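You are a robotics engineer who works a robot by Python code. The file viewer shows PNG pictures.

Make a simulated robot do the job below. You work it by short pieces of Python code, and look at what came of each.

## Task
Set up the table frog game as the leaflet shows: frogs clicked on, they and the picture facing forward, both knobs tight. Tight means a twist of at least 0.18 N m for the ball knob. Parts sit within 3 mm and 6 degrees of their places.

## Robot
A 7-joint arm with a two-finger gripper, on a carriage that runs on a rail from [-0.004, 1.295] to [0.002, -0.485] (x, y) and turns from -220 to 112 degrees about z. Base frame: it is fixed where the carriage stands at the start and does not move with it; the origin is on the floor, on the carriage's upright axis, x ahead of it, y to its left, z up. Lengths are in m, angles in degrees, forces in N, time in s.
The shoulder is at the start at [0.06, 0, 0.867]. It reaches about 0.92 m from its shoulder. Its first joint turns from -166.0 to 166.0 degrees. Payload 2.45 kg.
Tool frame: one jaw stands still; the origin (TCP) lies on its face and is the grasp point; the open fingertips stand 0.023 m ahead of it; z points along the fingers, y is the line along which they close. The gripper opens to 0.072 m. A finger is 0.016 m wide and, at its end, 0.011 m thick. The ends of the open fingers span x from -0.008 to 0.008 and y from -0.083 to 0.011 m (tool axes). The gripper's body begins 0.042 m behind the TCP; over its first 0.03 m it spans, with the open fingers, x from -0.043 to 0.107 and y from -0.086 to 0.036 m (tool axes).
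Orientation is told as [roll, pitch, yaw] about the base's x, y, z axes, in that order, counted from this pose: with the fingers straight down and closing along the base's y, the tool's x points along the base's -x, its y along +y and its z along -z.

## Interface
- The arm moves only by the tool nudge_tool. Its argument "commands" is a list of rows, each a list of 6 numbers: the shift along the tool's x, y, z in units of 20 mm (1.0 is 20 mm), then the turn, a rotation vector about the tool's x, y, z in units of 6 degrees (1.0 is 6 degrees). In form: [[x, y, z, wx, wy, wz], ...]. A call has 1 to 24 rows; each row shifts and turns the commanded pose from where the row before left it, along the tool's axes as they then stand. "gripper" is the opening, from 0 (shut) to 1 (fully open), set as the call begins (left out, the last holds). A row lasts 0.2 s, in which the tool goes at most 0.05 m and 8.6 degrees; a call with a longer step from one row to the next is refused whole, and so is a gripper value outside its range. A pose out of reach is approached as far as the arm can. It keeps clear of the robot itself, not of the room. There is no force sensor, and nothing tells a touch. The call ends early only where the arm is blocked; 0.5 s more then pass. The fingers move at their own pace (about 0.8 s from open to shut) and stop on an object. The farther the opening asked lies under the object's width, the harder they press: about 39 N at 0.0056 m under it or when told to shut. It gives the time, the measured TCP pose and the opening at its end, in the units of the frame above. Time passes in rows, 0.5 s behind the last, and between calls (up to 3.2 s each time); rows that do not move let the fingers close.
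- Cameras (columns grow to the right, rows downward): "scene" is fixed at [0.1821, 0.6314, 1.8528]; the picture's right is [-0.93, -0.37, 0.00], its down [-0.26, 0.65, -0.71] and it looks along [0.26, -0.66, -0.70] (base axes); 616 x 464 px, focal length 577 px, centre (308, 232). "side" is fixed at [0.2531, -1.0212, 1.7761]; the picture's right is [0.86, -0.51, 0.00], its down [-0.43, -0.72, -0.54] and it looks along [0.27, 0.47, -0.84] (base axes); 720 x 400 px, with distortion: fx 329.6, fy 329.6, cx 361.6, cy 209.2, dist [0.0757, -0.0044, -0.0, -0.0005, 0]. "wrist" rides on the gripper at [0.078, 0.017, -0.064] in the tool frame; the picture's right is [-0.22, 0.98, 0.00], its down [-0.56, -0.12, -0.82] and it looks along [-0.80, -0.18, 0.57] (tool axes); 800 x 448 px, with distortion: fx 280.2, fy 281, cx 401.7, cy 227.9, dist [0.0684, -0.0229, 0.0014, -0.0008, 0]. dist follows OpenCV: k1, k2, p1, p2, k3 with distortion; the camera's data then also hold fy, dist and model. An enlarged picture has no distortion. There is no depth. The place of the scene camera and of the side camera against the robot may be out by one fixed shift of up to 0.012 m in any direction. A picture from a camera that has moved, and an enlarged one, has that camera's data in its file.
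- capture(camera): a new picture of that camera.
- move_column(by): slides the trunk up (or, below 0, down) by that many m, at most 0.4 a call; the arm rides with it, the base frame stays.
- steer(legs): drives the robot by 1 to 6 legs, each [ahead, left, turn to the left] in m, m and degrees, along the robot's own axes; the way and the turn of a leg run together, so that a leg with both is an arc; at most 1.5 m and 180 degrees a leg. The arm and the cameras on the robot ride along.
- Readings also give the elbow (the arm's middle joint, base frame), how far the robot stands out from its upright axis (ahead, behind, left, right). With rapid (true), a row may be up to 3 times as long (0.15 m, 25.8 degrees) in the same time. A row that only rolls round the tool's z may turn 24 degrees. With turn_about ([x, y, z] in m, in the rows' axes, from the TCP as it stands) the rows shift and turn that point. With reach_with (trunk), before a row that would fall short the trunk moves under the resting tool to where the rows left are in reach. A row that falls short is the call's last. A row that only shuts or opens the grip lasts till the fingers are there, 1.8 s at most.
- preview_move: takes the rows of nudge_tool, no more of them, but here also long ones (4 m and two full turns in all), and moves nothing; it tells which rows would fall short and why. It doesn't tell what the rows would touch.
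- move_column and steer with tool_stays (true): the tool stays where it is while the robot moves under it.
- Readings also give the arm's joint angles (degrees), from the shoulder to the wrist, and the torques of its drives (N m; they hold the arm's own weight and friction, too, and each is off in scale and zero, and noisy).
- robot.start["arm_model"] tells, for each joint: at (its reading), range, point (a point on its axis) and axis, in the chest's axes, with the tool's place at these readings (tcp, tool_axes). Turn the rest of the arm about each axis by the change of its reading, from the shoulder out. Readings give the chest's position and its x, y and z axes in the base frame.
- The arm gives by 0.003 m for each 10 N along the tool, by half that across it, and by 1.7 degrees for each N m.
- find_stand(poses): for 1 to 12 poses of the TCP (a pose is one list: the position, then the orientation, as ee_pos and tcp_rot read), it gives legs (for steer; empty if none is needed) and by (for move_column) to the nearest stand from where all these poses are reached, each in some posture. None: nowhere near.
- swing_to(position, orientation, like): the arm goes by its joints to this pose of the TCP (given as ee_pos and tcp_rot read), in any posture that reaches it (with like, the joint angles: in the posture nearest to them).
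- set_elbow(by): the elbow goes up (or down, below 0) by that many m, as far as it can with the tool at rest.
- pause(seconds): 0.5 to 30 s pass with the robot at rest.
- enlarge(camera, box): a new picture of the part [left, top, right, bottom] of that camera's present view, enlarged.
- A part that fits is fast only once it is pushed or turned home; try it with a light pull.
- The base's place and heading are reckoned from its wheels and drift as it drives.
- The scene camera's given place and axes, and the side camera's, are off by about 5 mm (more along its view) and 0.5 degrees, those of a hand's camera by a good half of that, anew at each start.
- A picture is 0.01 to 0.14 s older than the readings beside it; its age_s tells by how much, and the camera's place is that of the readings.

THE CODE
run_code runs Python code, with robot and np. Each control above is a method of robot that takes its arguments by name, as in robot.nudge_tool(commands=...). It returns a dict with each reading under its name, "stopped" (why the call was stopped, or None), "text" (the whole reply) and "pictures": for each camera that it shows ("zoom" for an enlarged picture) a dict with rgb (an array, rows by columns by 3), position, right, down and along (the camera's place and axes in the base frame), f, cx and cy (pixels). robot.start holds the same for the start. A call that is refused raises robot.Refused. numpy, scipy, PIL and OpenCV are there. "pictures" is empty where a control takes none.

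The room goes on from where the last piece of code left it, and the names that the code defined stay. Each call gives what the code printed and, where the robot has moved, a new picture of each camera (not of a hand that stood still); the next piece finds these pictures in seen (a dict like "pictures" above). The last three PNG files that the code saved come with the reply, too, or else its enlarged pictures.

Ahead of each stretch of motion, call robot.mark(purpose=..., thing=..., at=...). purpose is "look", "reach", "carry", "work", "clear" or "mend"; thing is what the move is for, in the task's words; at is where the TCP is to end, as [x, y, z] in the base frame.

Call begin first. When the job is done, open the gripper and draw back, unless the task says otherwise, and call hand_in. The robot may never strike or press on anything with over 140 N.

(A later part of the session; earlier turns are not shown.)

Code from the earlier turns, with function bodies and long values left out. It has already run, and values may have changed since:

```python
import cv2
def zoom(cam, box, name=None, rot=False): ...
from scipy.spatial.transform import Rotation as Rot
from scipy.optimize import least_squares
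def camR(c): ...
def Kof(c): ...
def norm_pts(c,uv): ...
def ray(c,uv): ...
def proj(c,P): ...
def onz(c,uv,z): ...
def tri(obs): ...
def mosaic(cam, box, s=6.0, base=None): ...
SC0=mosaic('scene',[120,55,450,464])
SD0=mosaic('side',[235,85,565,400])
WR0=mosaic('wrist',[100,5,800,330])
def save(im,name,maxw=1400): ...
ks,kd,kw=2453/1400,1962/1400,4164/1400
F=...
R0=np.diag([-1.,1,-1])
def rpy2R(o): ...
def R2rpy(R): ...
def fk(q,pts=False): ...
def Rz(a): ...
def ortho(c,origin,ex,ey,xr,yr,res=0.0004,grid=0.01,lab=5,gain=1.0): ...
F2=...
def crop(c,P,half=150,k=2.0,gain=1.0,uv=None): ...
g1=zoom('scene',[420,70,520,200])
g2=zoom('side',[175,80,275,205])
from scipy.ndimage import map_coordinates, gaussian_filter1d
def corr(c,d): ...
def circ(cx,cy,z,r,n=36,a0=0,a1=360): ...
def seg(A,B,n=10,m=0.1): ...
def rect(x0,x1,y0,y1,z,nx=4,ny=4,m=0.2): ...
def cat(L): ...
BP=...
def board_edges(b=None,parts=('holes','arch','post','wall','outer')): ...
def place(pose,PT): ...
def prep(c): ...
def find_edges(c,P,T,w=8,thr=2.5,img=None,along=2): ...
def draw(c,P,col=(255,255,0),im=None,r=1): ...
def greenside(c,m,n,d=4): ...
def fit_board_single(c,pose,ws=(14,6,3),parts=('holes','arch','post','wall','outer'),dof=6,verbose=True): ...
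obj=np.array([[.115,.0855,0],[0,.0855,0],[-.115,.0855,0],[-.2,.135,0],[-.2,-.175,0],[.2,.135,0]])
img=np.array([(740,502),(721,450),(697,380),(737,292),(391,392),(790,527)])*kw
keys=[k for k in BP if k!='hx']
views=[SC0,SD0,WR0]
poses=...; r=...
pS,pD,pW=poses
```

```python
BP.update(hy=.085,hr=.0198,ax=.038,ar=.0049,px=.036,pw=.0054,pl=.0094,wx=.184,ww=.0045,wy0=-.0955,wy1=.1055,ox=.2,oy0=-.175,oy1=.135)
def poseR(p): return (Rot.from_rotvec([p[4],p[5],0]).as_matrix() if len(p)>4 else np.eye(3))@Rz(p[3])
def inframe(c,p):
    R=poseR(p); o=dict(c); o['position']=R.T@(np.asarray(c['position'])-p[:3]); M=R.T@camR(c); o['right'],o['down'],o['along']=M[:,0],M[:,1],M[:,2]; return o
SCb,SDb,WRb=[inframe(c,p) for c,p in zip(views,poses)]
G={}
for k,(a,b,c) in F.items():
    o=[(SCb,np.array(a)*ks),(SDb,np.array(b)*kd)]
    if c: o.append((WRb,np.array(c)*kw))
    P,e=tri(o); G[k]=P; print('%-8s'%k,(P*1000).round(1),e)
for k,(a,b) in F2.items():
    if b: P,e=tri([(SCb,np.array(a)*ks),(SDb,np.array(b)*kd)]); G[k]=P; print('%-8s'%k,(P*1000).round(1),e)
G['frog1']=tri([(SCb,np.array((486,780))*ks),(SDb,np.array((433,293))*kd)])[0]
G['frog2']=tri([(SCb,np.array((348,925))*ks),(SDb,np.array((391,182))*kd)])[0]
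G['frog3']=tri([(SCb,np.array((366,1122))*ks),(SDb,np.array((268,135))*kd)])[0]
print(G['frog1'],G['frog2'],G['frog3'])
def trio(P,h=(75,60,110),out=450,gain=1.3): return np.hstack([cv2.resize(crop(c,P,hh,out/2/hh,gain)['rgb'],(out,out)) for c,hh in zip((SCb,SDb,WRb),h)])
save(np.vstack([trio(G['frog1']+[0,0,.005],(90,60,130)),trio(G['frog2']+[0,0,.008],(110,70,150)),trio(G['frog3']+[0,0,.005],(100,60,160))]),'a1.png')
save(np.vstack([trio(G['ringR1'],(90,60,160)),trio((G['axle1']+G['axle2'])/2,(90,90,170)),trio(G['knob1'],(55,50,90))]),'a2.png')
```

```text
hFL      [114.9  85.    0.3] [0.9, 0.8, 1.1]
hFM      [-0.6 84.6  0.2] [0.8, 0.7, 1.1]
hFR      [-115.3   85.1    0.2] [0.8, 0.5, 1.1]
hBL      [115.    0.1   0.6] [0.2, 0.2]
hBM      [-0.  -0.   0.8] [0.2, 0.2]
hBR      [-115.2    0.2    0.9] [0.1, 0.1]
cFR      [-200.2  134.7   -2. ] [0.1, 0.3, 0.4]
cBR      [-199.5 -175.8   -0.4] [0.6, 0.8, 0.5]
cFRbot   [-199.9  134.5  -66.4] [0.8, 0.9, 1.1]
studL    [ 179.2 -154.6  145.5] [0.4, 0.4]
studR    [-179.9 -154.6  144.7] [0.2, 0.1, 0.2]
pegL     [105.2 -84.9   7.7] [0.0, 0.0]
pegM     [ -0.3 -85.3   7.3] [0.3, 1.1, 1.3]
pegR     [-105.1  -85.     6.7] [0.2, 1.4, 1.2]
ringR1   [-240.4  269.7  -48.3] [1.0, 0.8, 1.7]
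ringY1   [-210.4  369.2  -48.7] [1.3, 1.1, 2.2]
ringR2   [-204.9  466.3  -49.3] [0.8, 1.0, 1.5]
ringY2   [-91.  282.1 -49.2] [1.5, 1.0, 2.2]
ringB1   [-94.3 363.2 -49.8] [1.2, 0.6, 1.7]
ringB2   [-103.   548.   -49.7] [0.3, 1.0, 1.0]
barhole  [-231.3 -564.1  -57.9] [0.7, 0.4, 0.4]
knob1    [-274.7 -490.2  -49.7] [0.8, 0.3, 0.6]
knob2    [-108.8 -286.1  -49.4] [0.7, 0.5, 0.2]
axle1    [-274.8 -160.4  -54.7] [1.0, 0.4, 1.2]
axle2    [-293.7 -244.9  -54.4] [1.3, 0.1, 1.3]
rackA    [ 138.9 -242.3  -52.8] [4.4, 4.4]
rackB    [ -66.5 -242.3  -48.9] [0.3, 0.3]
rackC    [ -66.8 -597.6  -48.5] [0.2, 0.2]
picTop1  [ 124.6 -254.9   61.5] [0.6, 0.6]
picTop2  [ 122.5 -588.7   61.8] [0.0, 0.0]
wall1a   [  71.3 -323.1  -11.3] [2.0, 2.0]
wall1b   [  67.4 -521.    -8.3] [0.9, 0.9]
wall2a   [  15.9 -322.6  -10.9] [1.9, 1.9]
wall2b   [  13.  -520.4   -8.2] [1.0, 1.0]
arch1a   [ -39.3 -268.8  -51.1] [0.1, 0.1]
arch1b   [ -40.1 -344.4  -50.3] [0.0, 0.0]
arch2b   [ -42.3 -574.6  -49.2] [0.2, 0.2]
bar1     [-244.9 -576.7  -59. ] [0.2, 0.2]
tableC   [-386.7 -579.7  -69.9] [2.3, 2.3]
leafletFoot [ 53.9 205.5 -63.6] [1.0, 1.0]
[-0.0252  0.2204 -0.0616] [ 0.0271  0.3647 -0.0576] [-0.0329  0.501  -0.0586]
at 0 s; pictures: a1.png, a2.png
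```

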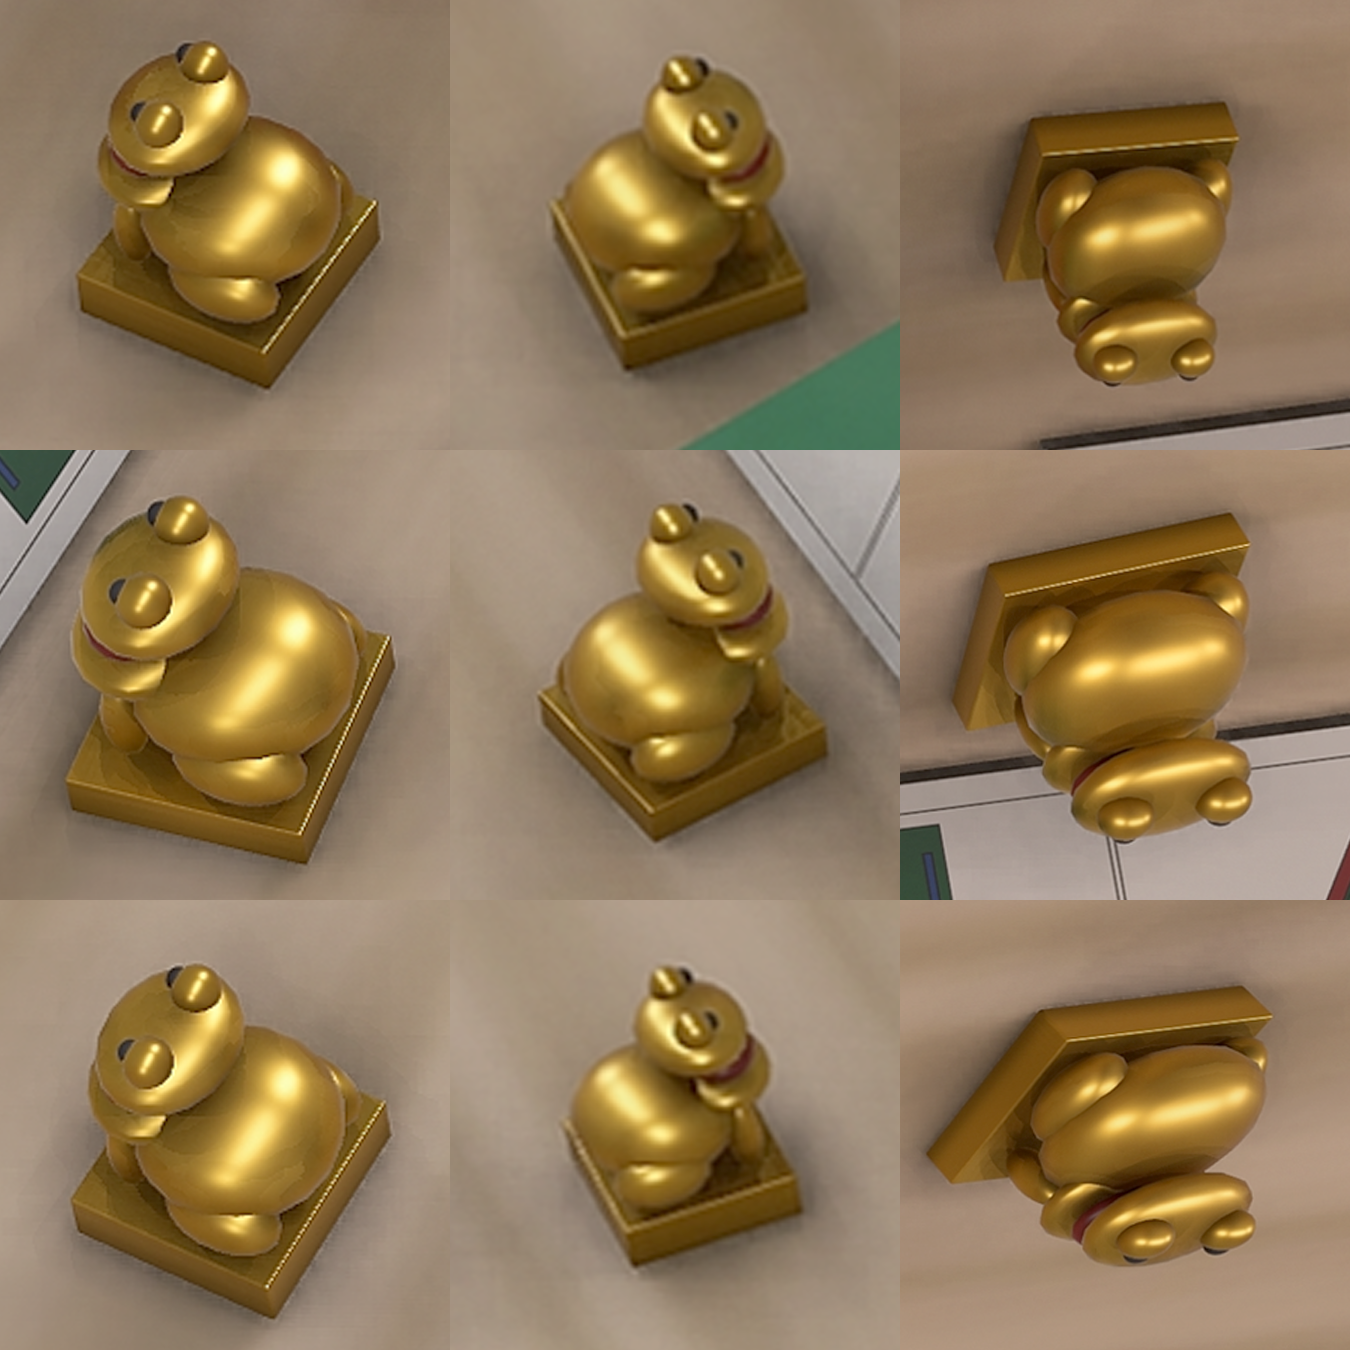

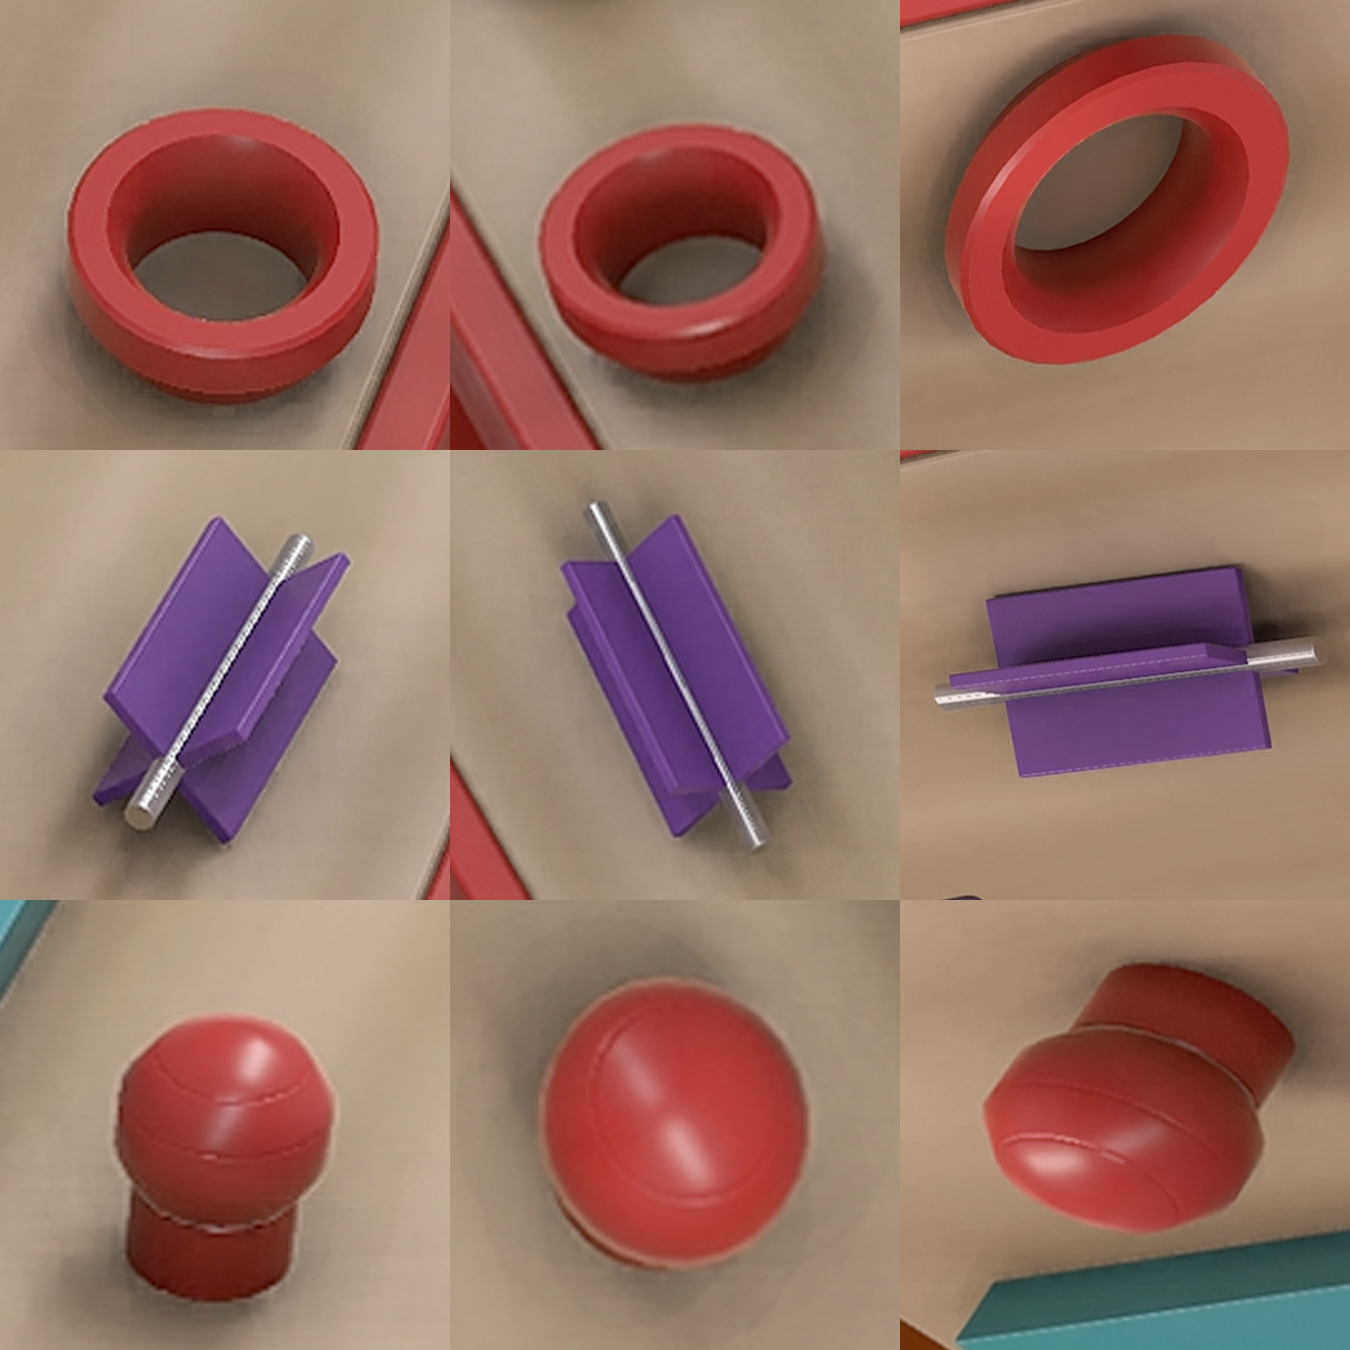

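```python
def purple(c,m,n,d=5):
    im=c['rgb']; H,W=im.shape[:2]; bad=np.zeros(len(m),bool)
    for sg in (-1,1):
        q=np.clip((m+sg*d*n).astype(int),0,[W-1,H-1]); p=im[q[:,1],q[:,0]].astype(float)
        bad|=(p[:,2]>1.12*p[:,1]+2)&(p[:,0]>p[:,1])&(p[:,2]>0.8*p[:,0])&(p[:,1]>0.6*p[:,2])
    return bad
def fitm(views,model,x0,free,ws=(10,5,3),thr=2.0,prior=None,mask=None,verbose=True,scale=None):
    """model(x,cam)->(P,T[,vis]); x dict"""
    x=dict(x0)
    for w in ws:
        E=[]
        for c in views:
            o=model(x,c); ok,m,n=find_edges(c,o[0],o[1],w,thr)
            if len(o)>2: ok&=o[2]
            ok&=~purple(c,m,n)
            if mask is not None: ok&=mask(c,m,n)
            E.append((ok,m,n))
        def f(v):
            y=dict(x); y.update(zip(free,v))
            res=[((proj(c,model(y,c)[0][e[0]])-e[1][e[0]])*e[2][e[0]]).sum(1) for c,e in zip(views,E)]
            return np.concatenate(res)
        fs=max(0.5,w/6)
        def g(v):
            r=f(v); r=fs*np.sign(r)*np.sqrt(np.log1p((r/fs)**2))
            if prior: r=np.r_[r,[(v[free.index(k)]-x0[k])/s for k,s in prior.items() if k in free]]
            return r
        r=least_squares(g,[x[k] for k in free],x_scale=[0.5 if k.startswith('a') else 1e-3 for k in free],diff_step=None)
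        x.update(zip(free,map(float,r.x))); res=f(r.x)
    try: sd=np.sqrt(np.diag(np.linalg.inv(r.jac.T@r.jac)))*max(0.3,1.5*np.median(np.abs(res)))
    except Exception: sd=np.full(len(free),np.nan)
    if verbose: print(' '.join('%s=%.2f(%.2f)'%(k,x[k]*(1 if k.startswith('a') else 1000),s*(1 if k.startswith('a') else 1000)) for k,s in zip(free,sd)),'| n',[int(e[0].sum()) for e in E],'med %.2f'%np.median(np.abs(res)),'in %.2f'%np.mean(np.abs(res)<1.5))
    return x
def objR(x): return Rot.from_rotvec(np.radians([x.get('arx',0),x.get('ary',0),0])).as_matrix()@Rz(x.get('a',0))
def objT(x,P,T):
    R=objR(x); return P@R.T+[x['x'],x['y'],x['z']],T@R.T
def camloc(x,c): return objR(x).T@(c['position']-np.array([x['x'],x['y'],x['z']]))
def ring_model(x,c):
    # origin: centre of top face
    cl=camloc(x,c); L=[circ(0,0,0,x['ri'],48),circ(0,0,0,x['rt'],48),circ(0,0,-x['hf'],x['ro'],48),circ(0,0,-x['h'],x['rb'],48),circ(0,0,-x['h'],x['rs'],48)]
    V=[np.ones(48,bool)]
    P=L[1][0]; d=cl-P; V.append(((P[:,:2]*d[:,:2]).sum(1)/x['rt']/np.abs(d[:,2]))<-0.0 )
    P=L[2][0]; d=cl-P; V.append((P[:,:2]*d[:,:2]).sum(1)>0.15*x['ro']*np.linalg.norm(d[:,:2],axis=1))
    P=L[3][0]; d=cl-P; q=P+d*((x['h']-0.003)/d[:,2])[:,None]; V.append(np.linalg.norm(q[:,:2],axis=1)<x['rb']-0.001)
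    P=L[4][0]; d=cl-P; q=P+d*((x['h']-x['hf'])/d[:,2])[:,None]; V.append((np.linalg.norm(q[:,:2],axis=1)>x['ro']+0.0007)&((P[:,:2]*d[:,:2]).sum(1)>0))
    return objT(x,*cat(L))+(np.concatenate(V),)
RD=dict(ri=.0175,rt=.0228,ro=.0238,hf=.008,h=.0195,rb=.015,rs=.0185)
def show(c,model,x,half=150,out=450,gain=1.3,P=None):
    o=model(x,c); Q=o[0][o[2]] if len(o)>2 else o[0]
    cc=crop(c,[x['x'],x['y'],x['z']] if P is None else P,half,out/2/np.max(half),gain); return draw(cc,Q,(0,255,255))
OB={}
for k in ['ringR1','ringY1','ringR2','ringY2','ringB1','ringB2']:
    x=dict(RD,x=G[k][0],y=G[k][1],z=G[k][2])
    x=fitm([SCb,SDb,WRb],ring_model,x,['x','y','z'],ws=(6,4),verbose=False)
    OB[k]=fitm([SCb,SDb,WRb],ring_model,x,['x','y','z']+list(RD),ws=(4,3,2))
save(np.vstack([np.hstack([cv2.resize(show(c,ring_model,OB[k],h),(450,450)) for c,h in zip((SCb,SDb,WRb),(90,60,180))]) for k in ('ringR1','ringY2')]),'a1.png')
```

```text
x=-240.09(0.01) y=269.72(0.01) z=-48.99(0.03) ri=17.87(0.01) rt=23.20(0.03) ro=23.78(0.04) hf=10.31(0.09) h=20.82(0.15) rb=14.85(0.09) rs=18.18(0.10) | n [118, 119, 109] med 0.20 in 0.96
x=-209.90(0.02) y=369.96(0.02) z=-49.04(0.03) ri=17.88(0.01) rt=23.22(0.03) ro=23.91(0.05) hf=10.03(0.09) h=20.57(0.16) rb=14.70(0.12) rs=18.28(0.12) | n [111, 123, 117] med 0.28 in 0.97
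x=-204.28(0.02) y=467.45(0.02) z=-49.14(0.03) ri=17.88(0.02) rt=23.39(0.04) ro=23.94(0.06) hf=9.97(0.10) h=20.76(0.11) rb=14.75(0.10) rs=18.21(0.10) | n [106, 122, 116] med 0.36 in 0.93
x=-90.25(0.02) y=282.29(0.01) z=-49.04(0.02) ri=17.84(0.01) rt=23.21(0.03) ro=23.82(0.04) hf=10.12(0.07) h=20.96(0.11) rb=15.05(0.09) rs=17.96(0.09) | n [117, 122, 122] med 0.20 in 0.99
x=-93.98(0.02) y=363.57(0.02) z=-49.12(0.03) ri=17.86(0.02) rt=23.24(0.04) ro=23.91(0.06) hf=10.05(0.10) h=20.88(0.12) rb=14.87(0.10) rs=18.13(0.11) | n [111, 121, 114] med 0.28 in 0.97
x=-102.85(0.02) y=548.57(0.02) z=-49.19(0.03) ri=17.87(0.02) rt=23.37(0.04) ro=23.97(0.06) hf=9.94(0.08) h=20.92(0.09) rb=14.87(0.07) rs=18.08(0.10) | n [103, 123, 109] med 0.33 in 0.95
at 0 s; pictures: a1.png
```

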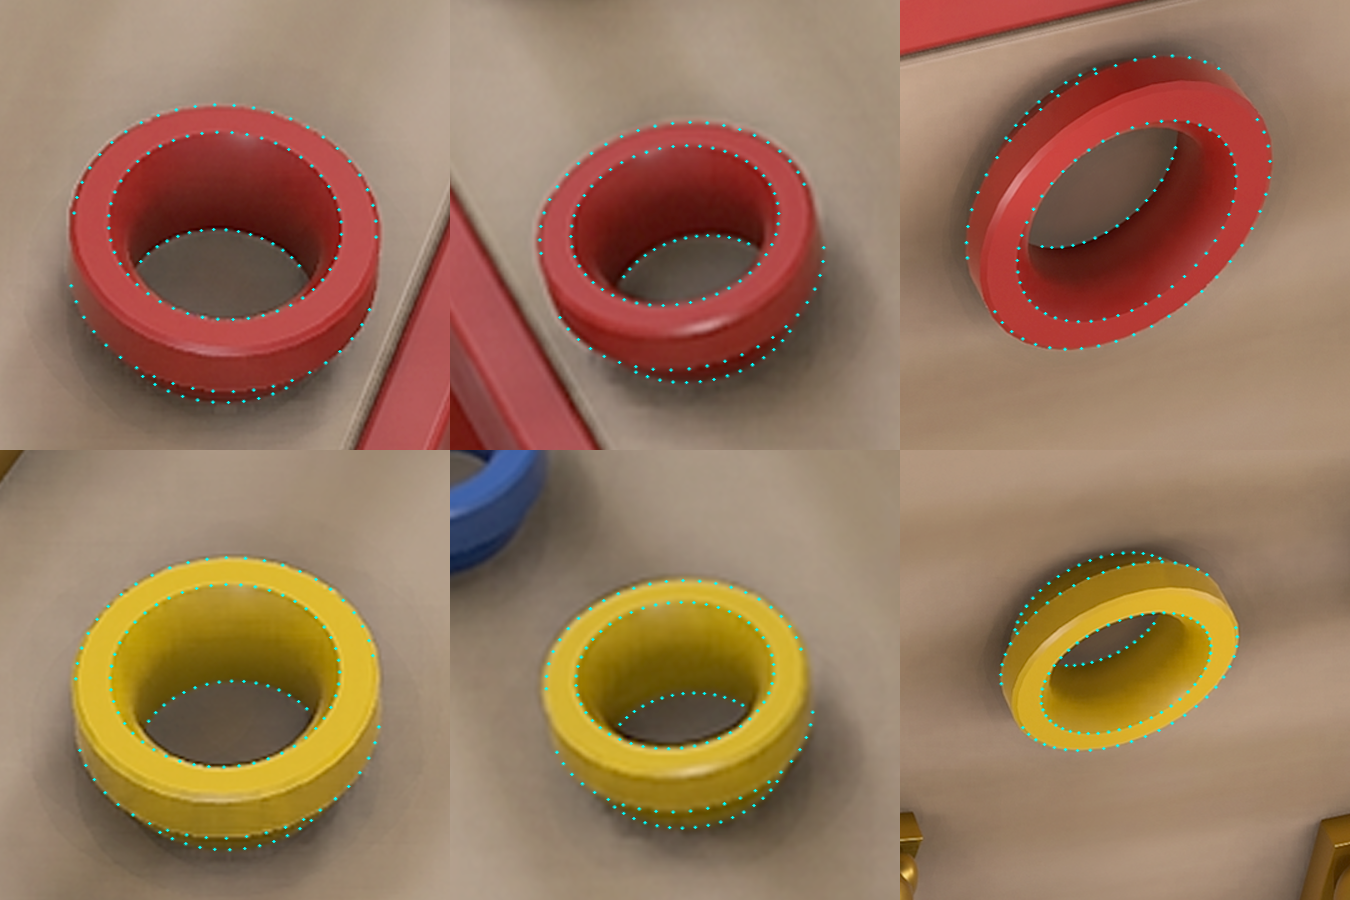

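```python
RD=dict(ri=.01787,rt=.0233,ro=.0239,hf=.010,h=.021,rb=.0149,rs=.0181)
for k in OB: OB[k].update(RD)
def tcp(r): return np.array(r['ee_pos'],float),rpy2R(r['tcp_rot'])
p0,Rt0=tcp(robot.start)
def to_tool(c,p,R):
    o=dict(c); o['position']=R.T@(np.asarray(c['position'])-p); M=R.T@camR(c); o['right'],o['down'],o['along']=M[:,0],M[:,1],M[:,2]; return o
WT=to_tool(WR0,p0,Rt0); print(WT['position'],camR(WT).T)
def finger_pts(g):
    L=[]
    for y in (0,-g):
        L+=[seg([-.008,y,.023],[.008,y,.023],9,0),seg([.008,y,.023],[.008,y,-.017],21,0),seg([-.008,y,.023],[-.008,y,-.017],21,0)]
    return cat(L)[0]
a=crop(WT,[0,0.003,0],(250,450),1.3,1.8); b=crop(WT,[0,-0.075,0],(400,450),1.3,1.8)
save(np.hstack([draw(b,finger_pts(.0723),r=1.5),draw(a,finger_pts(.0723),r=1.5)]),'a1.png',1700)
```

```text
[ 0.0769  0.0175 -0.064 ] [[-0.2181  0.9759  0.0001]
 [-0.5611 -0.1253 -0.8182]
 [-0.7985 -0.1785  0.5749]]
at 0 s; pictures: a1.png
```

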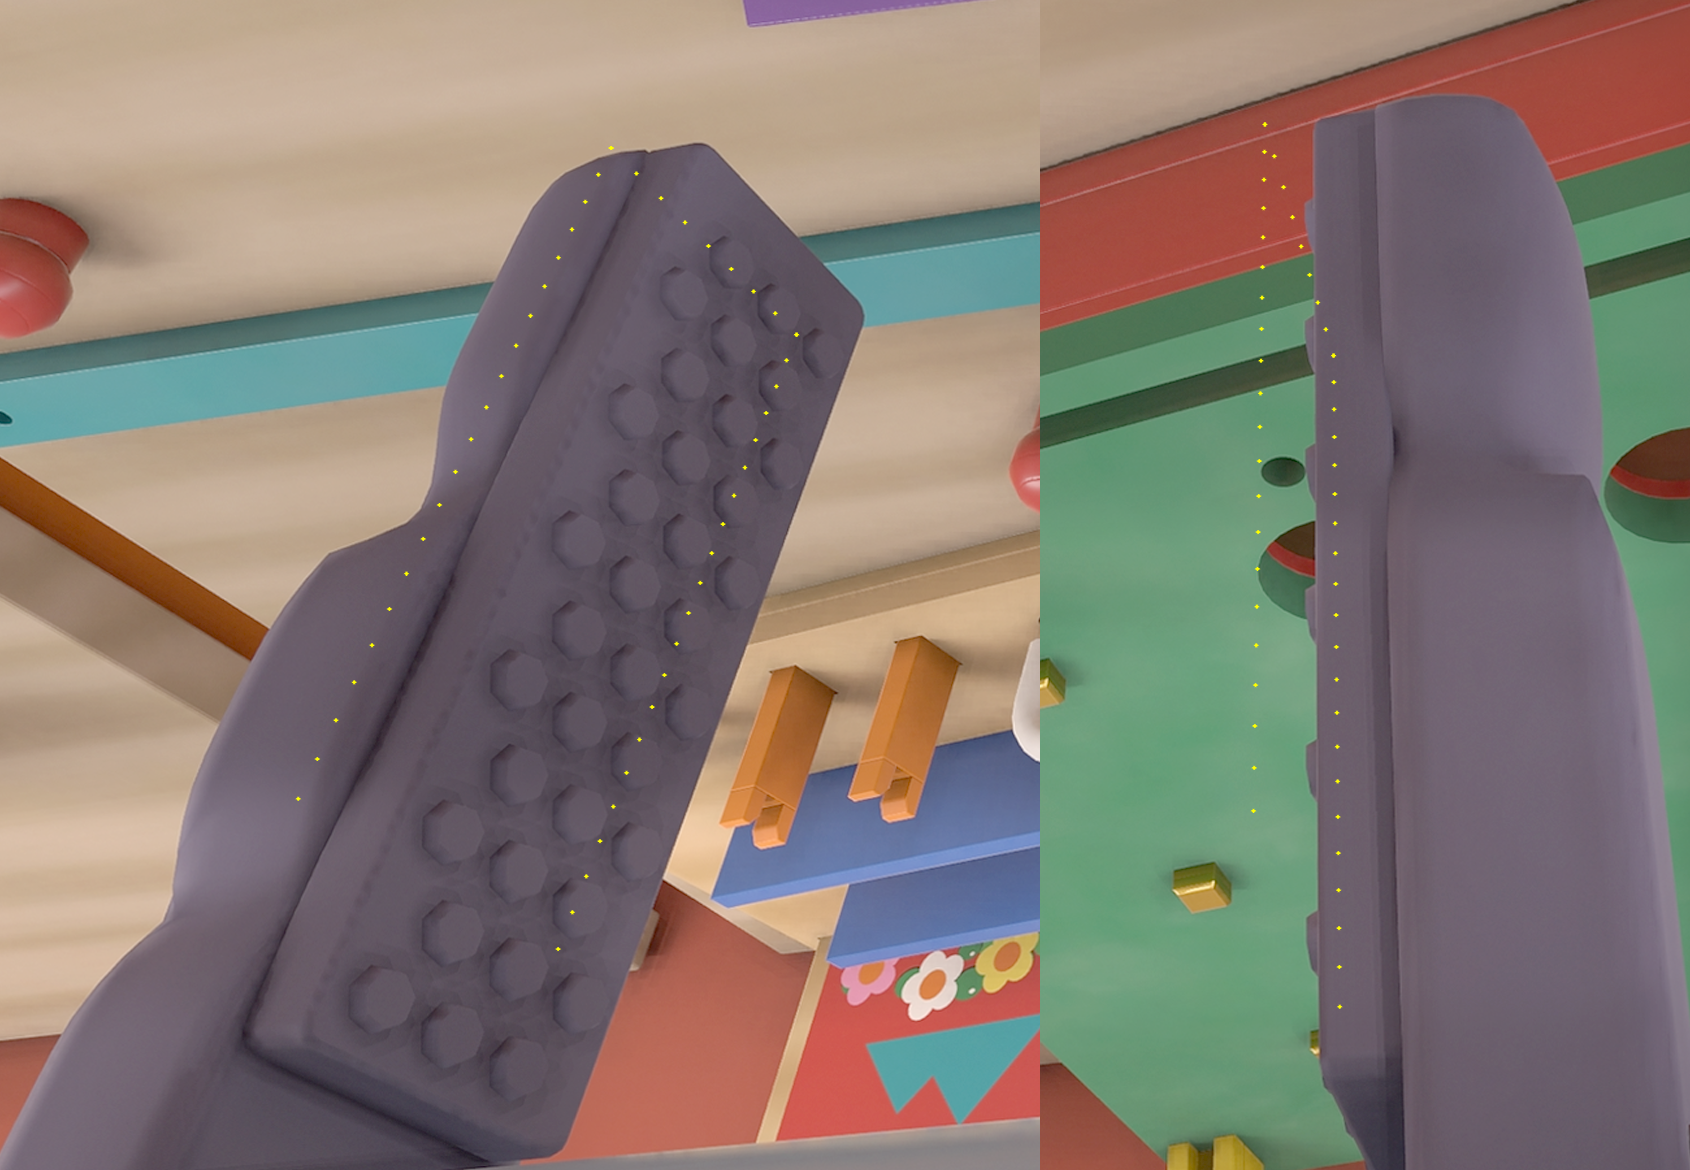

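```python
from scipy.spatial.transform import Slerp
class S: pass
st=S(); st.p=np.array([0.2553,-0.3334,1.1005]); st.R=rpy2R([0,0,0]); st.last=robot.start; st.log=[]
def Rtool(yaw=0,lean=0):
    """yaw about vertical; lean about the closing axis, >0 brings the wrist toward the camera side (camera goes down)"""
    return Rz(yaw)@R0@Rot.from_rotvec([0,-np.radians(lean),0]).as_matrix()
def dense(wps,p,R,blend=0.03):
    """wps: list of (p,R,v) ; returns arrays of positions, rotations, step limits"""
    Ps=[np.array(p,float)];Rs=[R];Vs=[None];Bs=[0]
    for w in wps:
        Ps.append(np.array(w[0],float)); Rs.append(Rs[-1] if w[1] is None else w[1]); Vs.append(w[2] if len(w)>2 and w[2] else 0.042); Bs.append(w[3] if len(w)>3 else blend)
    n=len(Ps)-1; M=120; P=[];Q=[];V=[]
    for i in range(n):
        s=np.linspace(0,1,M,endpoint=False); P.append(Ps[i]+(Ps[i+1]-Ps[i])*s[:,None]); Q.append(Slerp([0,1],Rot.from_matrix([Rs[i],Rs[i+1]]))(s).as_matrix()); V.append(np.full(M,Vs[i+1]))
    P=np.vstack(P+[Ps[-1][None]]);Q=np.concatenate(Q+[Rs[-1][None]]);V=np.r_[np.concatenate(V),Vs[-1]]
    for i in range(1,n):
        l0=np.linalg.norm(Ps[i]-Ps[i-1]);l1=np.linalg.norm(Ps[i+1]-Ps[i])
        if min(l0,l1)<1e-4 or Bs[i]<=0: continue
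        k0=int(M*min(0.49,Bs[i]/l0));k1=int(M*min(0.49,Bs[i]/l1))
        if k0<1 or k1<1: continue
        A=P[i*M-k0].copy();C=P[i*M+k1].copy();B=Ps[i]
        t=np.r_[np.linspace(0,.5,k0,endpoint=False),np.linspace(.5,1,k1+1)][:,None]
        P[i*M-k0:i*M+k1+1]=(1-t)**2*A+2*t*(1-t)*B+t**2*C
    return P,Q,V
def plan(wps,p=None,R=None,wmax=7.8,blend=0.03):
    p=st.p if p is None else p; R=st.R if R is None else R
    P,Q,V=dense(wps,p,R,blend)
    d=np.linalg.norm(np.diff(P,axis=0),axis=1); a=np.degrees((Rot.from_matrix(Q[:-1]).inv()*Rot.from_matrix(Q[1:])).magnitude())
    c=np.maximum(d/V[:-1],a/wmax)+1e-9; s=np.r_[0,np.cumsum(c)]; L=s[-1]
    if L>2.0:
        N=int(np.ceil(L+1.0)); w=np.ones(N); w[0]=w[-1]=0.5
    else:
        N=max(1,int(np.ceil(L-1e-6))); w=np.ones(N)
    ss=np.cumsum(w)/w.sum()*L; idx=np.interp(ss,s,np.arange(len(s)))
    out=[]
    for x in idx:
        i=min(int(x),len(P)-2); fr=x-i
        out.append((P[i]+(P[i+1]-P[i])*fr, Q[i]@Rot.from_rotvec(fr*Rot.from_matrix(Q[i].T@Q[i+1]).as_rotvec()).as_matrix()))
    return out
def torows(poses,p=None,R=None):
    p=st.p if p is None else p; R=st.R if R is None else R; rows=[]
    for q,Q in poses:
        rows.append([float(v) for v in np.r_[R.T@(q-p)/0.02,np.degrees(Rot.from_matrix(R.T@Q).as_rotvec())/6]]); p,R=q,Q
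    return rows
def report(r):
    p,R=tcp(r); st.last=r
    e=Rot.from_matrix(st.R.T@R).as_rotvec()
    print('t=%.1f tcp'%r['clock'],p,r['tcp_rot'],'err mm',((p-st.p)*1000).round(1),'deg',np.degrees(e).round(1),'grip %.4f'%r['grip_width'],'q',r['joint angles'],'chest',r['chest position'],'STOP:'+str(r['stopped']) if r['stopped'] else '')
    st.log.append((st.p.copy(),st.R.copy(),{k:v for k,v in r.items() if k!='pictures'},{k:v for k,v in r['pictures'].get('wrist',{}).items() if k!='rgb'}))
def run(poses,grip=None,**kw):
    for i in range(0,len(poses),24):
        ch=poses[i:i+24]; a=dict(commands=torows(ch),**kw)
        if grip is not None and i==0: a['gripper']=float(np.clip(grip/0.072,0,1))
        r=robot.nudge_tool(**a); st.p,st.R=ch[-1][0].copy(),ch[-1][1].copy(); report(r)
        if r['stopped'] or 'short' in r['text']:
            print(r['text']); raise RuntimeError('move ended early')
    return r
def go(wps,grip=None,hold=0,pre=0,**kw):
    ps=plan(wps,**kw); return run([(st.p,st.R)]*pre+ps+[ps[-1]]*hold,grip)
def grip(w,n=1): return run([(st.p,st.R)]*n,w)
def preview(wps,**kw):
    ps=plan(wps,**kw)
    if len(ps)>24: ps=[ps[int(round(i))] for i in np.linspace(0,len(ps)-1,24)]
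    r=robot.preview_move(commands=torows(ps)); print(len(ps),'rows:',r['text'][:600]); return r
def mark(purpose,thing,at): robot.mark(purpose=purpose,thing=thing,at=[round(float(v),4) for v in at])
BW=np.array([0.6939,-0.3808,0.8254,8.32])
def b2w(P): return np.asarray(P,float)@Rz(BW[3]).T+BW[:3]
def w2b(P): return (np.asarray(P,float)-BW[:3])@Rz(BW[3])
def xyz(x): return np.array([x['x'],x['y'],x['z']])
for k in OB: print(k,b2w(xyz(OB[k])))
print(Rtool(0,15))
mark('reach','red ring',st.p)
r=robot.steer(legs=[[0,-0.35,0]],tool_stays=True); print(r['text']); report(r)
```

```text
ringR1 [ 0.4173 -0.1487  0.7764]
ringY1 [ 0.4327 -0.0451  0.7764]
ringR2 [0.4241 0.0522 0.7763]
ringY2 [ 0.5638 -0.1145  0.7764]
ringB1 [ 0.5483 -0.0347  0.7763]
ringB2 [0.5128 0.1471 0.7762]
[[-0.9659  0.      0.2588]
 [ 0.      1.      0.    ]
 [-0.2588  0.     -0.9659]]
clock: 7.4
ee_pos: [0.2539, -0.3398, 1.1005]
tcp_rot: [0.0, -0.1, 0.0]
grip_width: 0.0723
joint angles: [27.7, -26.3, 17.5, 115.8, -27.3, 108.7, -46.9]
joint torques: [-0.21, 0.35, -0.65, -7.97, -0.1, -0.02, -0.03]
elbow: [-0.0641, -0.2771, 1.2466]
trunk travel left (down, up): [-0.35, 0.24]
robot x, y, heading: [-0.0063, -0.356, 0.3]
stands out: [0.318, 0.228, 1.861, 0.34]
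chest position: [0.0008, -0.3553, 0.8672]
chest axes: [[1.0, 0.0007, 0.0], [-0.0007, 1.0, 0.0005], [0.0, -0.0005, 1.0]]
t=7.4 tcp [ 0.2539 -0.3398  1.1005] [0.0, -0.1, 0.0] err mm [-1.4 -6.4  0. ] deg [ 0.  -0.1  0. ] grip 0.0723 q [27.7, -26.3, 17.5, 115.8, -27.3, 108.7, -46.9] chest [0.0008, -0.3553, 0.8672]
at 7 s; pictures: scene, wrist, side
```

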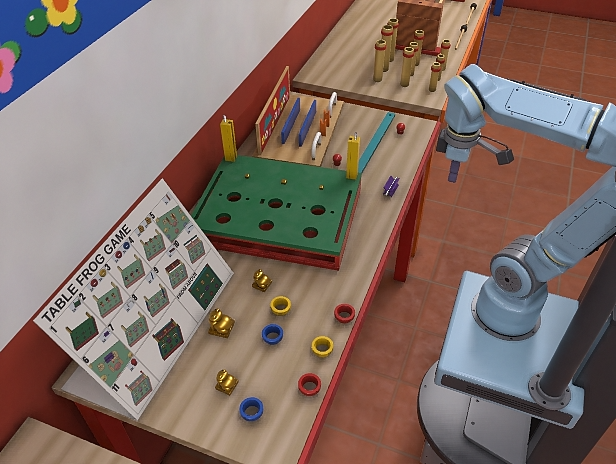

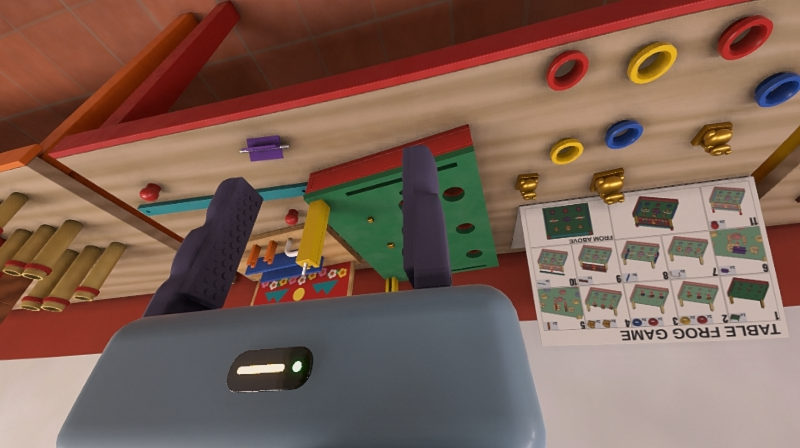

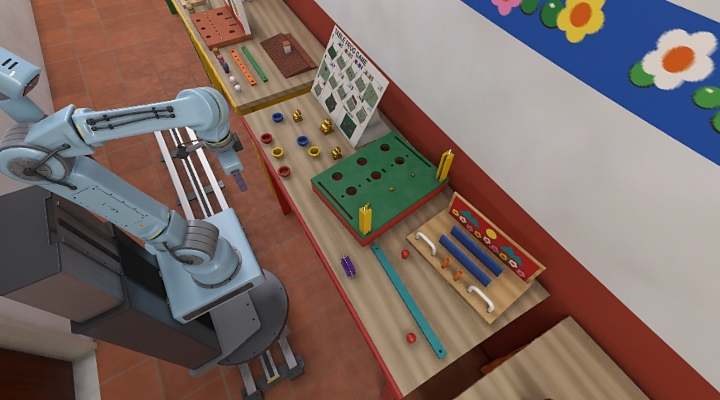

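```python
def wview(box=(0,0,800,330),s=3):
    c=mosaic('wrist',box,s); c['cmd']=(st.p.copy(),st.R.copy()); c['meas']=tcp(st.last); c['q']=np.array(st.last['joint angles']); c['g']=st.last['grip_width']; return c
def T4(p,R): T=np.eye(4);T[:3,:3]=R;T[:3,3]=p;return T
def camT(c): return T4(c['position'],camR(c))
def withT(c,T):
    o=dict(c); o['position']=T[:3,3].copy(); o['right'],o['down'],o['along']=T[:3,0].copy(),T[:3,1].copy(),T[:3,2].copy(); return o
def ringmask(c,m,n): return np.ones(len(m),bool)
def locate(c,T0,extra=(),ws=(12,6,3,2),parts=('holes','arch','post','wall','outer'),hide=None,verbose=True,prior=None):
    """camera pose in board frame from board edges and known objects; extra: list of (model,x)"""
    prep(c); cb=withT(c,T0); PT=board_edges(parts=parts); d=np.zeros(6)
    for w in ws:
        cc=corr(cb,d); Ps=[];ms=[];ns=[]
        ok,m,n=find_edges(cc,PT[0],PT[1],w,2.0); ok&=greenside(cc,m,n,3)
        if hide is not None: ok&=~hide(PT[0])
        Ps.append(PT[0][ok]);ms.append(m[ok]);ns.append(n[ok])
        for model,x in extra:
            o=model(x,cc); ok,m,n=find_edges(cc,o[0],o[1],min(w,6),2.0); ok&=~purple(cc,m,n)
            if len(o)>2: ok&=o[2]
            Ps.append(o[0][ok]);ms.append(m[ok]);ns.append(n[ok])
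        P=np.vstack(Ps);m=np.vstack(ms);n=np.vstack(ns); fs=max(0.3,w/6)
        f=lambda v:((proj(corr(cb,v),P)-m)*n).sum(1)
        def g(v):
            r=f(v); r=fs*np.sign(r)*np.sqrt(np.log1p((r/fs)**2))
            return np.r_[r,v[:3]/0.01,v[3:]/0.02] if prior is None else np.r_[r,v[:3]/prior[0],v[3:]/prior[1]]
        r=least_squares(g,d,x_scale=1e-3); d=r.x; res=f(d)
    sd=np.sqrt(np.diag(np.linalg.inv(r.jac.T@r.jac)))*max(0.2,1.5*np.median(np.abs(res)))
    if verbose: print('locate d mm',(d[:3]*1000).round(2),'deg',np.degrees(d[3:]).round(2),'sd',(sd[:3]*1000).round(2),'n',[len(p) for p in Ps],'med %.2f in %.2f'%(np.median(np.abs(res)),np.mean(np.abs(res)<1)))
    return corr(cb,d)
TBW=T4(pW[:3],poseR(pW))
V1=wview()
print(np.linalg.inv(T4(*V1['meas']))@camT(V1))
rings_on_table=['ringR1','ringY1','ringR2','ringY2','ringB1','ringB2']
V1b=locate(V1,np.linalg.inv(TBW)@camT(V1),[(ring_model,OB[k]) for k in rings_on_table])
print(camT(V1)@np.linalg.inv(camT(V1b)))
print(TBW)
CAL=[(WR0|{'cmd':(np.array([0.2553,-0.3334,1.1005]),R0),'meas':(p0,Rt0)},camT(WRb),0),(V1,camT(V1b),1)]
st.p=np.array([0.2546,-0.3398,1.1005])
pr=b2w(xyz(OB['ringR1']))
preview([(pr+[-0.005,0.027,0.06],Rtool(0,0))])
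```

```text
[[-0.2168 -0.5615 -0.7986  0.0775]
 [ 0.9762 -0.1237 -0.178   0.0183]
 [ 0.0012 -0.8182  0.575  -0.0636]
 [ 0.      0.      0.      1.    ]]
locate d mm [-0.12  0.51  0.36] deg [-0.02 -0.01  0.08] sd [0.04 0.04 0.03] n [291, 110, 120, 122, 122, 117, 118] med 0.14 in 0.97
[[ 0.9893 -0.1457  0.0013  0.6933]
 [ 0.1457  0.9893  0.0028 -0.3804]
 [-0.0017 -0.0026  1.      0.825 ]
 [ 0.      0.      0.      1.    ]]
[[ 0.9895 -0.1447  0.0008  0.6939]
 [ 0.1447  0.9895  0.0018 -0.3808]
 [-0.001  -0.0016  1.      0.8254]
 [ 0.      0.      0.      1.    ]]
10 rows: every row is in reach
at 7 s; pictures: scene, wrist, side, 116_zoom.png, 117_zoom.png, 118_zoom.png
```

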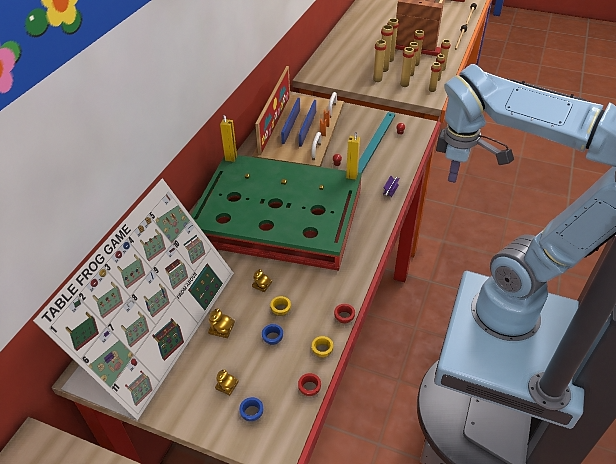

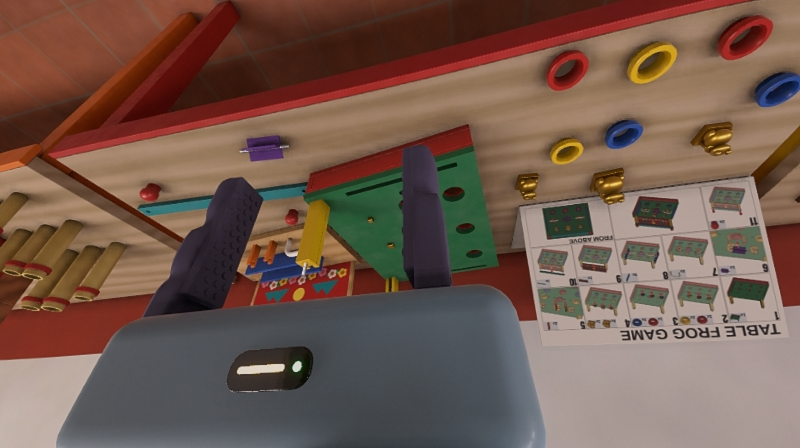

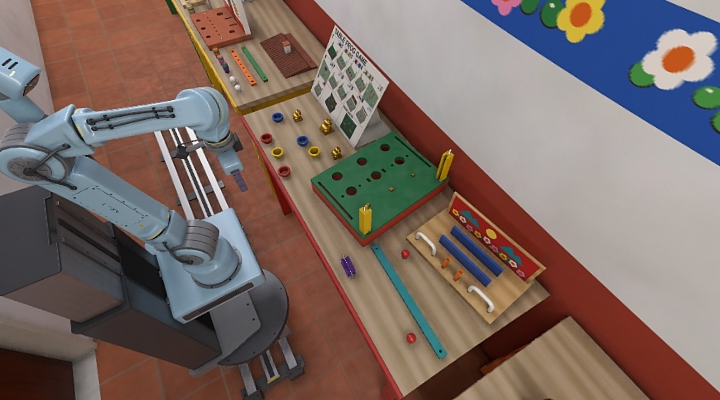

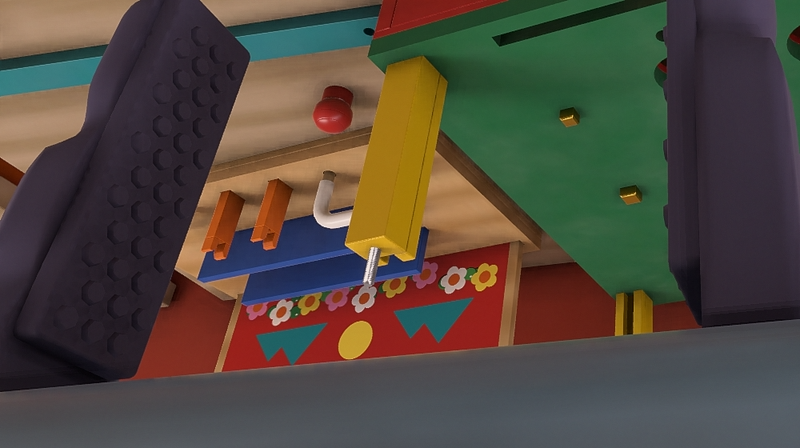

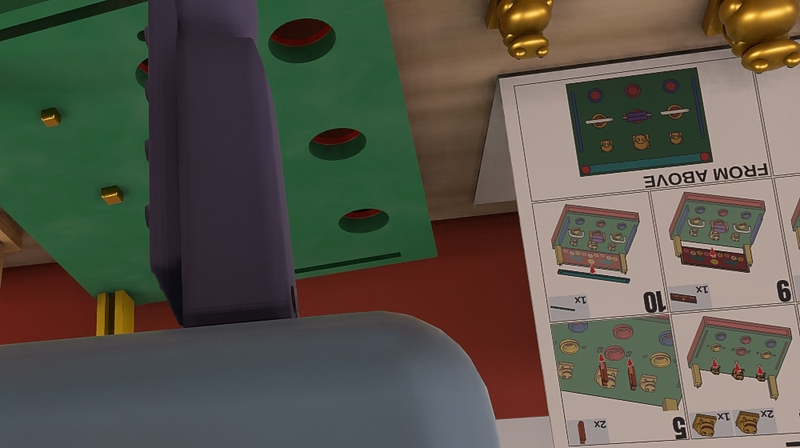

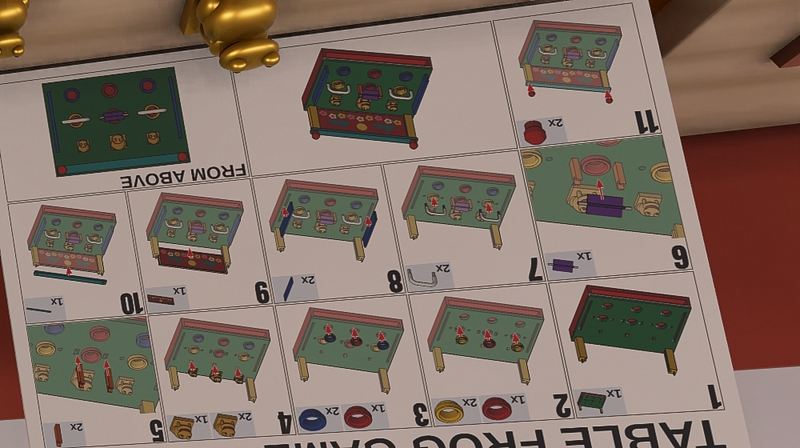

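```python
MNT=T4([0.0777,0.0174,-0.064],camR(dict(right=np.array([-0.2181,0.9759,0]),down=np.array([-0.5597,-0.1251,-0.8192]),along=np.array([-0.7995,-0.1787,0.5736]))))
def tool_from_cam(c): return camT(c)@np.linalg.inv(MNT)
print(tool_from_cam(WR0)); print(tool_from_cam(V1))
WT=withT(WR0,MNT)
def pad_edges(g):
    return cat([seg([-.008,-g,.019],[-.008,-g,-.019],20,0),seg([-.005,-g,.023],[.005,-g,.023],10,0),seg([.008,0,.02],[.008,0,-.02],30,0),seg([.008,.0008,.023],[.008,.0024,.023],4,0)])
# start from clicks
clicks=[(b,(720,158),[0,-.0723,.023],[1,0,0]),(b,(855,297),[0,-.0723,.023],[1,0,0]),(b,(855,345),[-.008,-.0723,0],[0,0,1]),(b,(575,1125),[-.008,-.0723,0],[0,0,1]),(a,(275,140),[.008,0,0],[0,0,1]),(a,(281,1070),[.008,0,0],[0,0,1]),(a,(300,115),[.008,0,.023],[0,1,0])]
WT0=to_tool(WR0,p0,Rt0)
def f(v):
    out=[]
    for c,uv,P,D in clicks:
        d=camR(WT)@camR(WT0).T@ray(c,uv)[0]; nn=np.cross(d,D); nn/=np.linalg.norm(nn); out.append(nn@(WT['position']+v-P)*1000)
    return out
r=least_squares(f,np.zeros(3),x_scale=1e-3); print('cam offset in tool, mm',r.x*1000,r.fun)
dM=r.x
im=np.hstack([draw(crop(dict(WT,position=WT['position']+dM),P,h,1.0,1.8),finger_pts(.0723),r=1.5) for P,h in (([0,-0.075,0],(400,450)),([0,0.003,0],(250,450)))]); save(im,'a1.png')
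```

```text
[[-1.     -0.      0.0001  0.2553]
 [-0.      1.      0.0003 -0.3333]
 [-0.0001  0.0003 -1.      1.1004]
 [ 0.      0.      0.      1.    ]]
[[-1.     -0.0014 -0.0002  0.254 ]
 [-0.0014  1.     -0.0008 -0.3388]
 [ 0.0003 -0.0008 -1.      1.1   ]
 [ 0.      0.      0.      1.    ]]
cam offset in tool, mm [ 2.1346 -1.7958 -3.3688] [-0.0142  0.143  -0.188   0.0217 -0.0446  0.0701  0.1439]
at 7 s; pictures: a1.png
```

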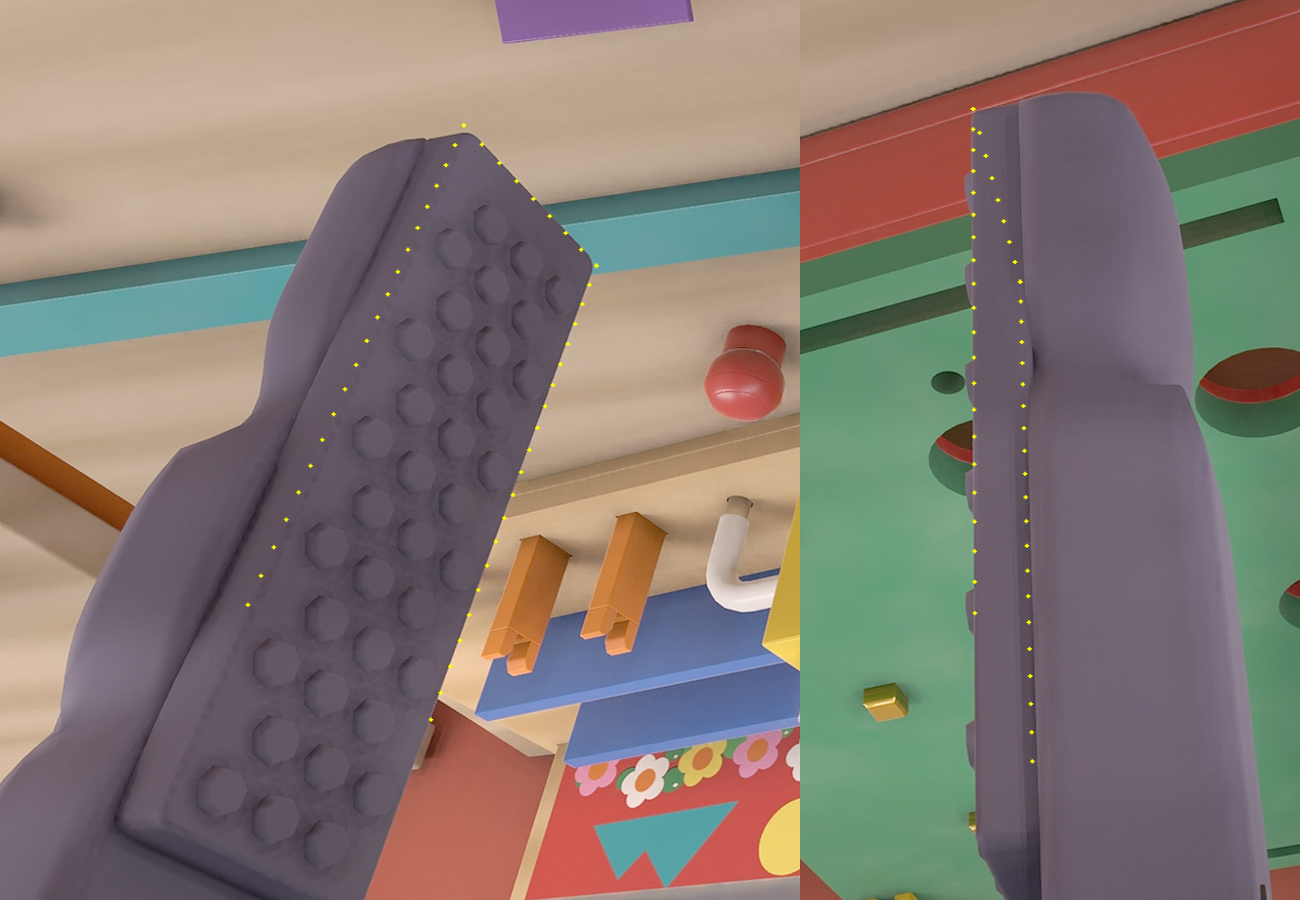

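```python
MC=MNT.copy(); MC[:3,3]+=dM
def board_from(c,Tcb): return tool_from_cam(c)@MC@np.linalg.inv(Tcb)
TBW=board_from(V1,camT(V1b)); BW=np.r_[TBW[:3,3],np.degrees(np.arctan2(TBW[1,0],TBW[0,0]))]; print(BW)
st.p=tool_from_cam(V1)[:3,3]; st.R=R0.copy()
pr=b2w(xyz(OB['ringR1']))
g=pr+[0,0.026,0.023-0.0085]
mark('reach','red ring',g)
go([(g+[-0.01,-0.01,0.12],R0),(g+[0,0,0.04],R0,0.03)],grip=0.058,blend=0.06)
V2=wview((100,0,800,300))
def guess(c): return np.linalg.inv(T4(BW[:3],Rz(BW[3])))@tool_from_cam(c)@MC
V2b=locate(V2,guess(V2),[(ring_model,OB[k]) for k in rings_on_table])
CAL.append((V2,camT(V2b),1))
print(tool_from_cam(V2)); print(board_from(V2,camT(V2b)))
save(show(V2b,ring_model,OB['ringR1'],300,900),'a1.png')
```

```text
[ 0.6912 -0.3822  0.8283  8.376 ]
t=10.3 tcp [ 0.4142 -0.1264  0.8337] [0.0, 0.0, 0.0] err mm [-0.1 -2.1 -0.1] deg [0. 0. 0.] grip 0.0579 q [5.3, 28.5, 49.9, 118.0, -44.4, 54.7, 47.9] chest [0.0008, -0.3549, 0.8672] 
locate d mm [ 0.4  -1.28 -1.75] deg [-0.06  0.13  0.05] sd [0.03 0.02 0.02] n [2, 104, 110, 38, 56, 108, 0] med 0.22 in 0.87
[[-1.     -0.0007 -0.0021  0.4142]
 [-0.0007  1.     -0.0001 -0.125 ]
 [ 0.0021 -0.0001 -1.      0.8327]
 [ 0.      0.      0.      1.    ]]
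[[ 0.9895 -0.1443  0.0014  0.6927]
 [ 0.1443  0.9895  0.0018 -0.3836]
 [-0.0017 -0.0016  1.      0.8284]
 [ 0.      0.      0.      1.    ]]
at 10 s; pictures: scene, wrist, side, a1.png
```

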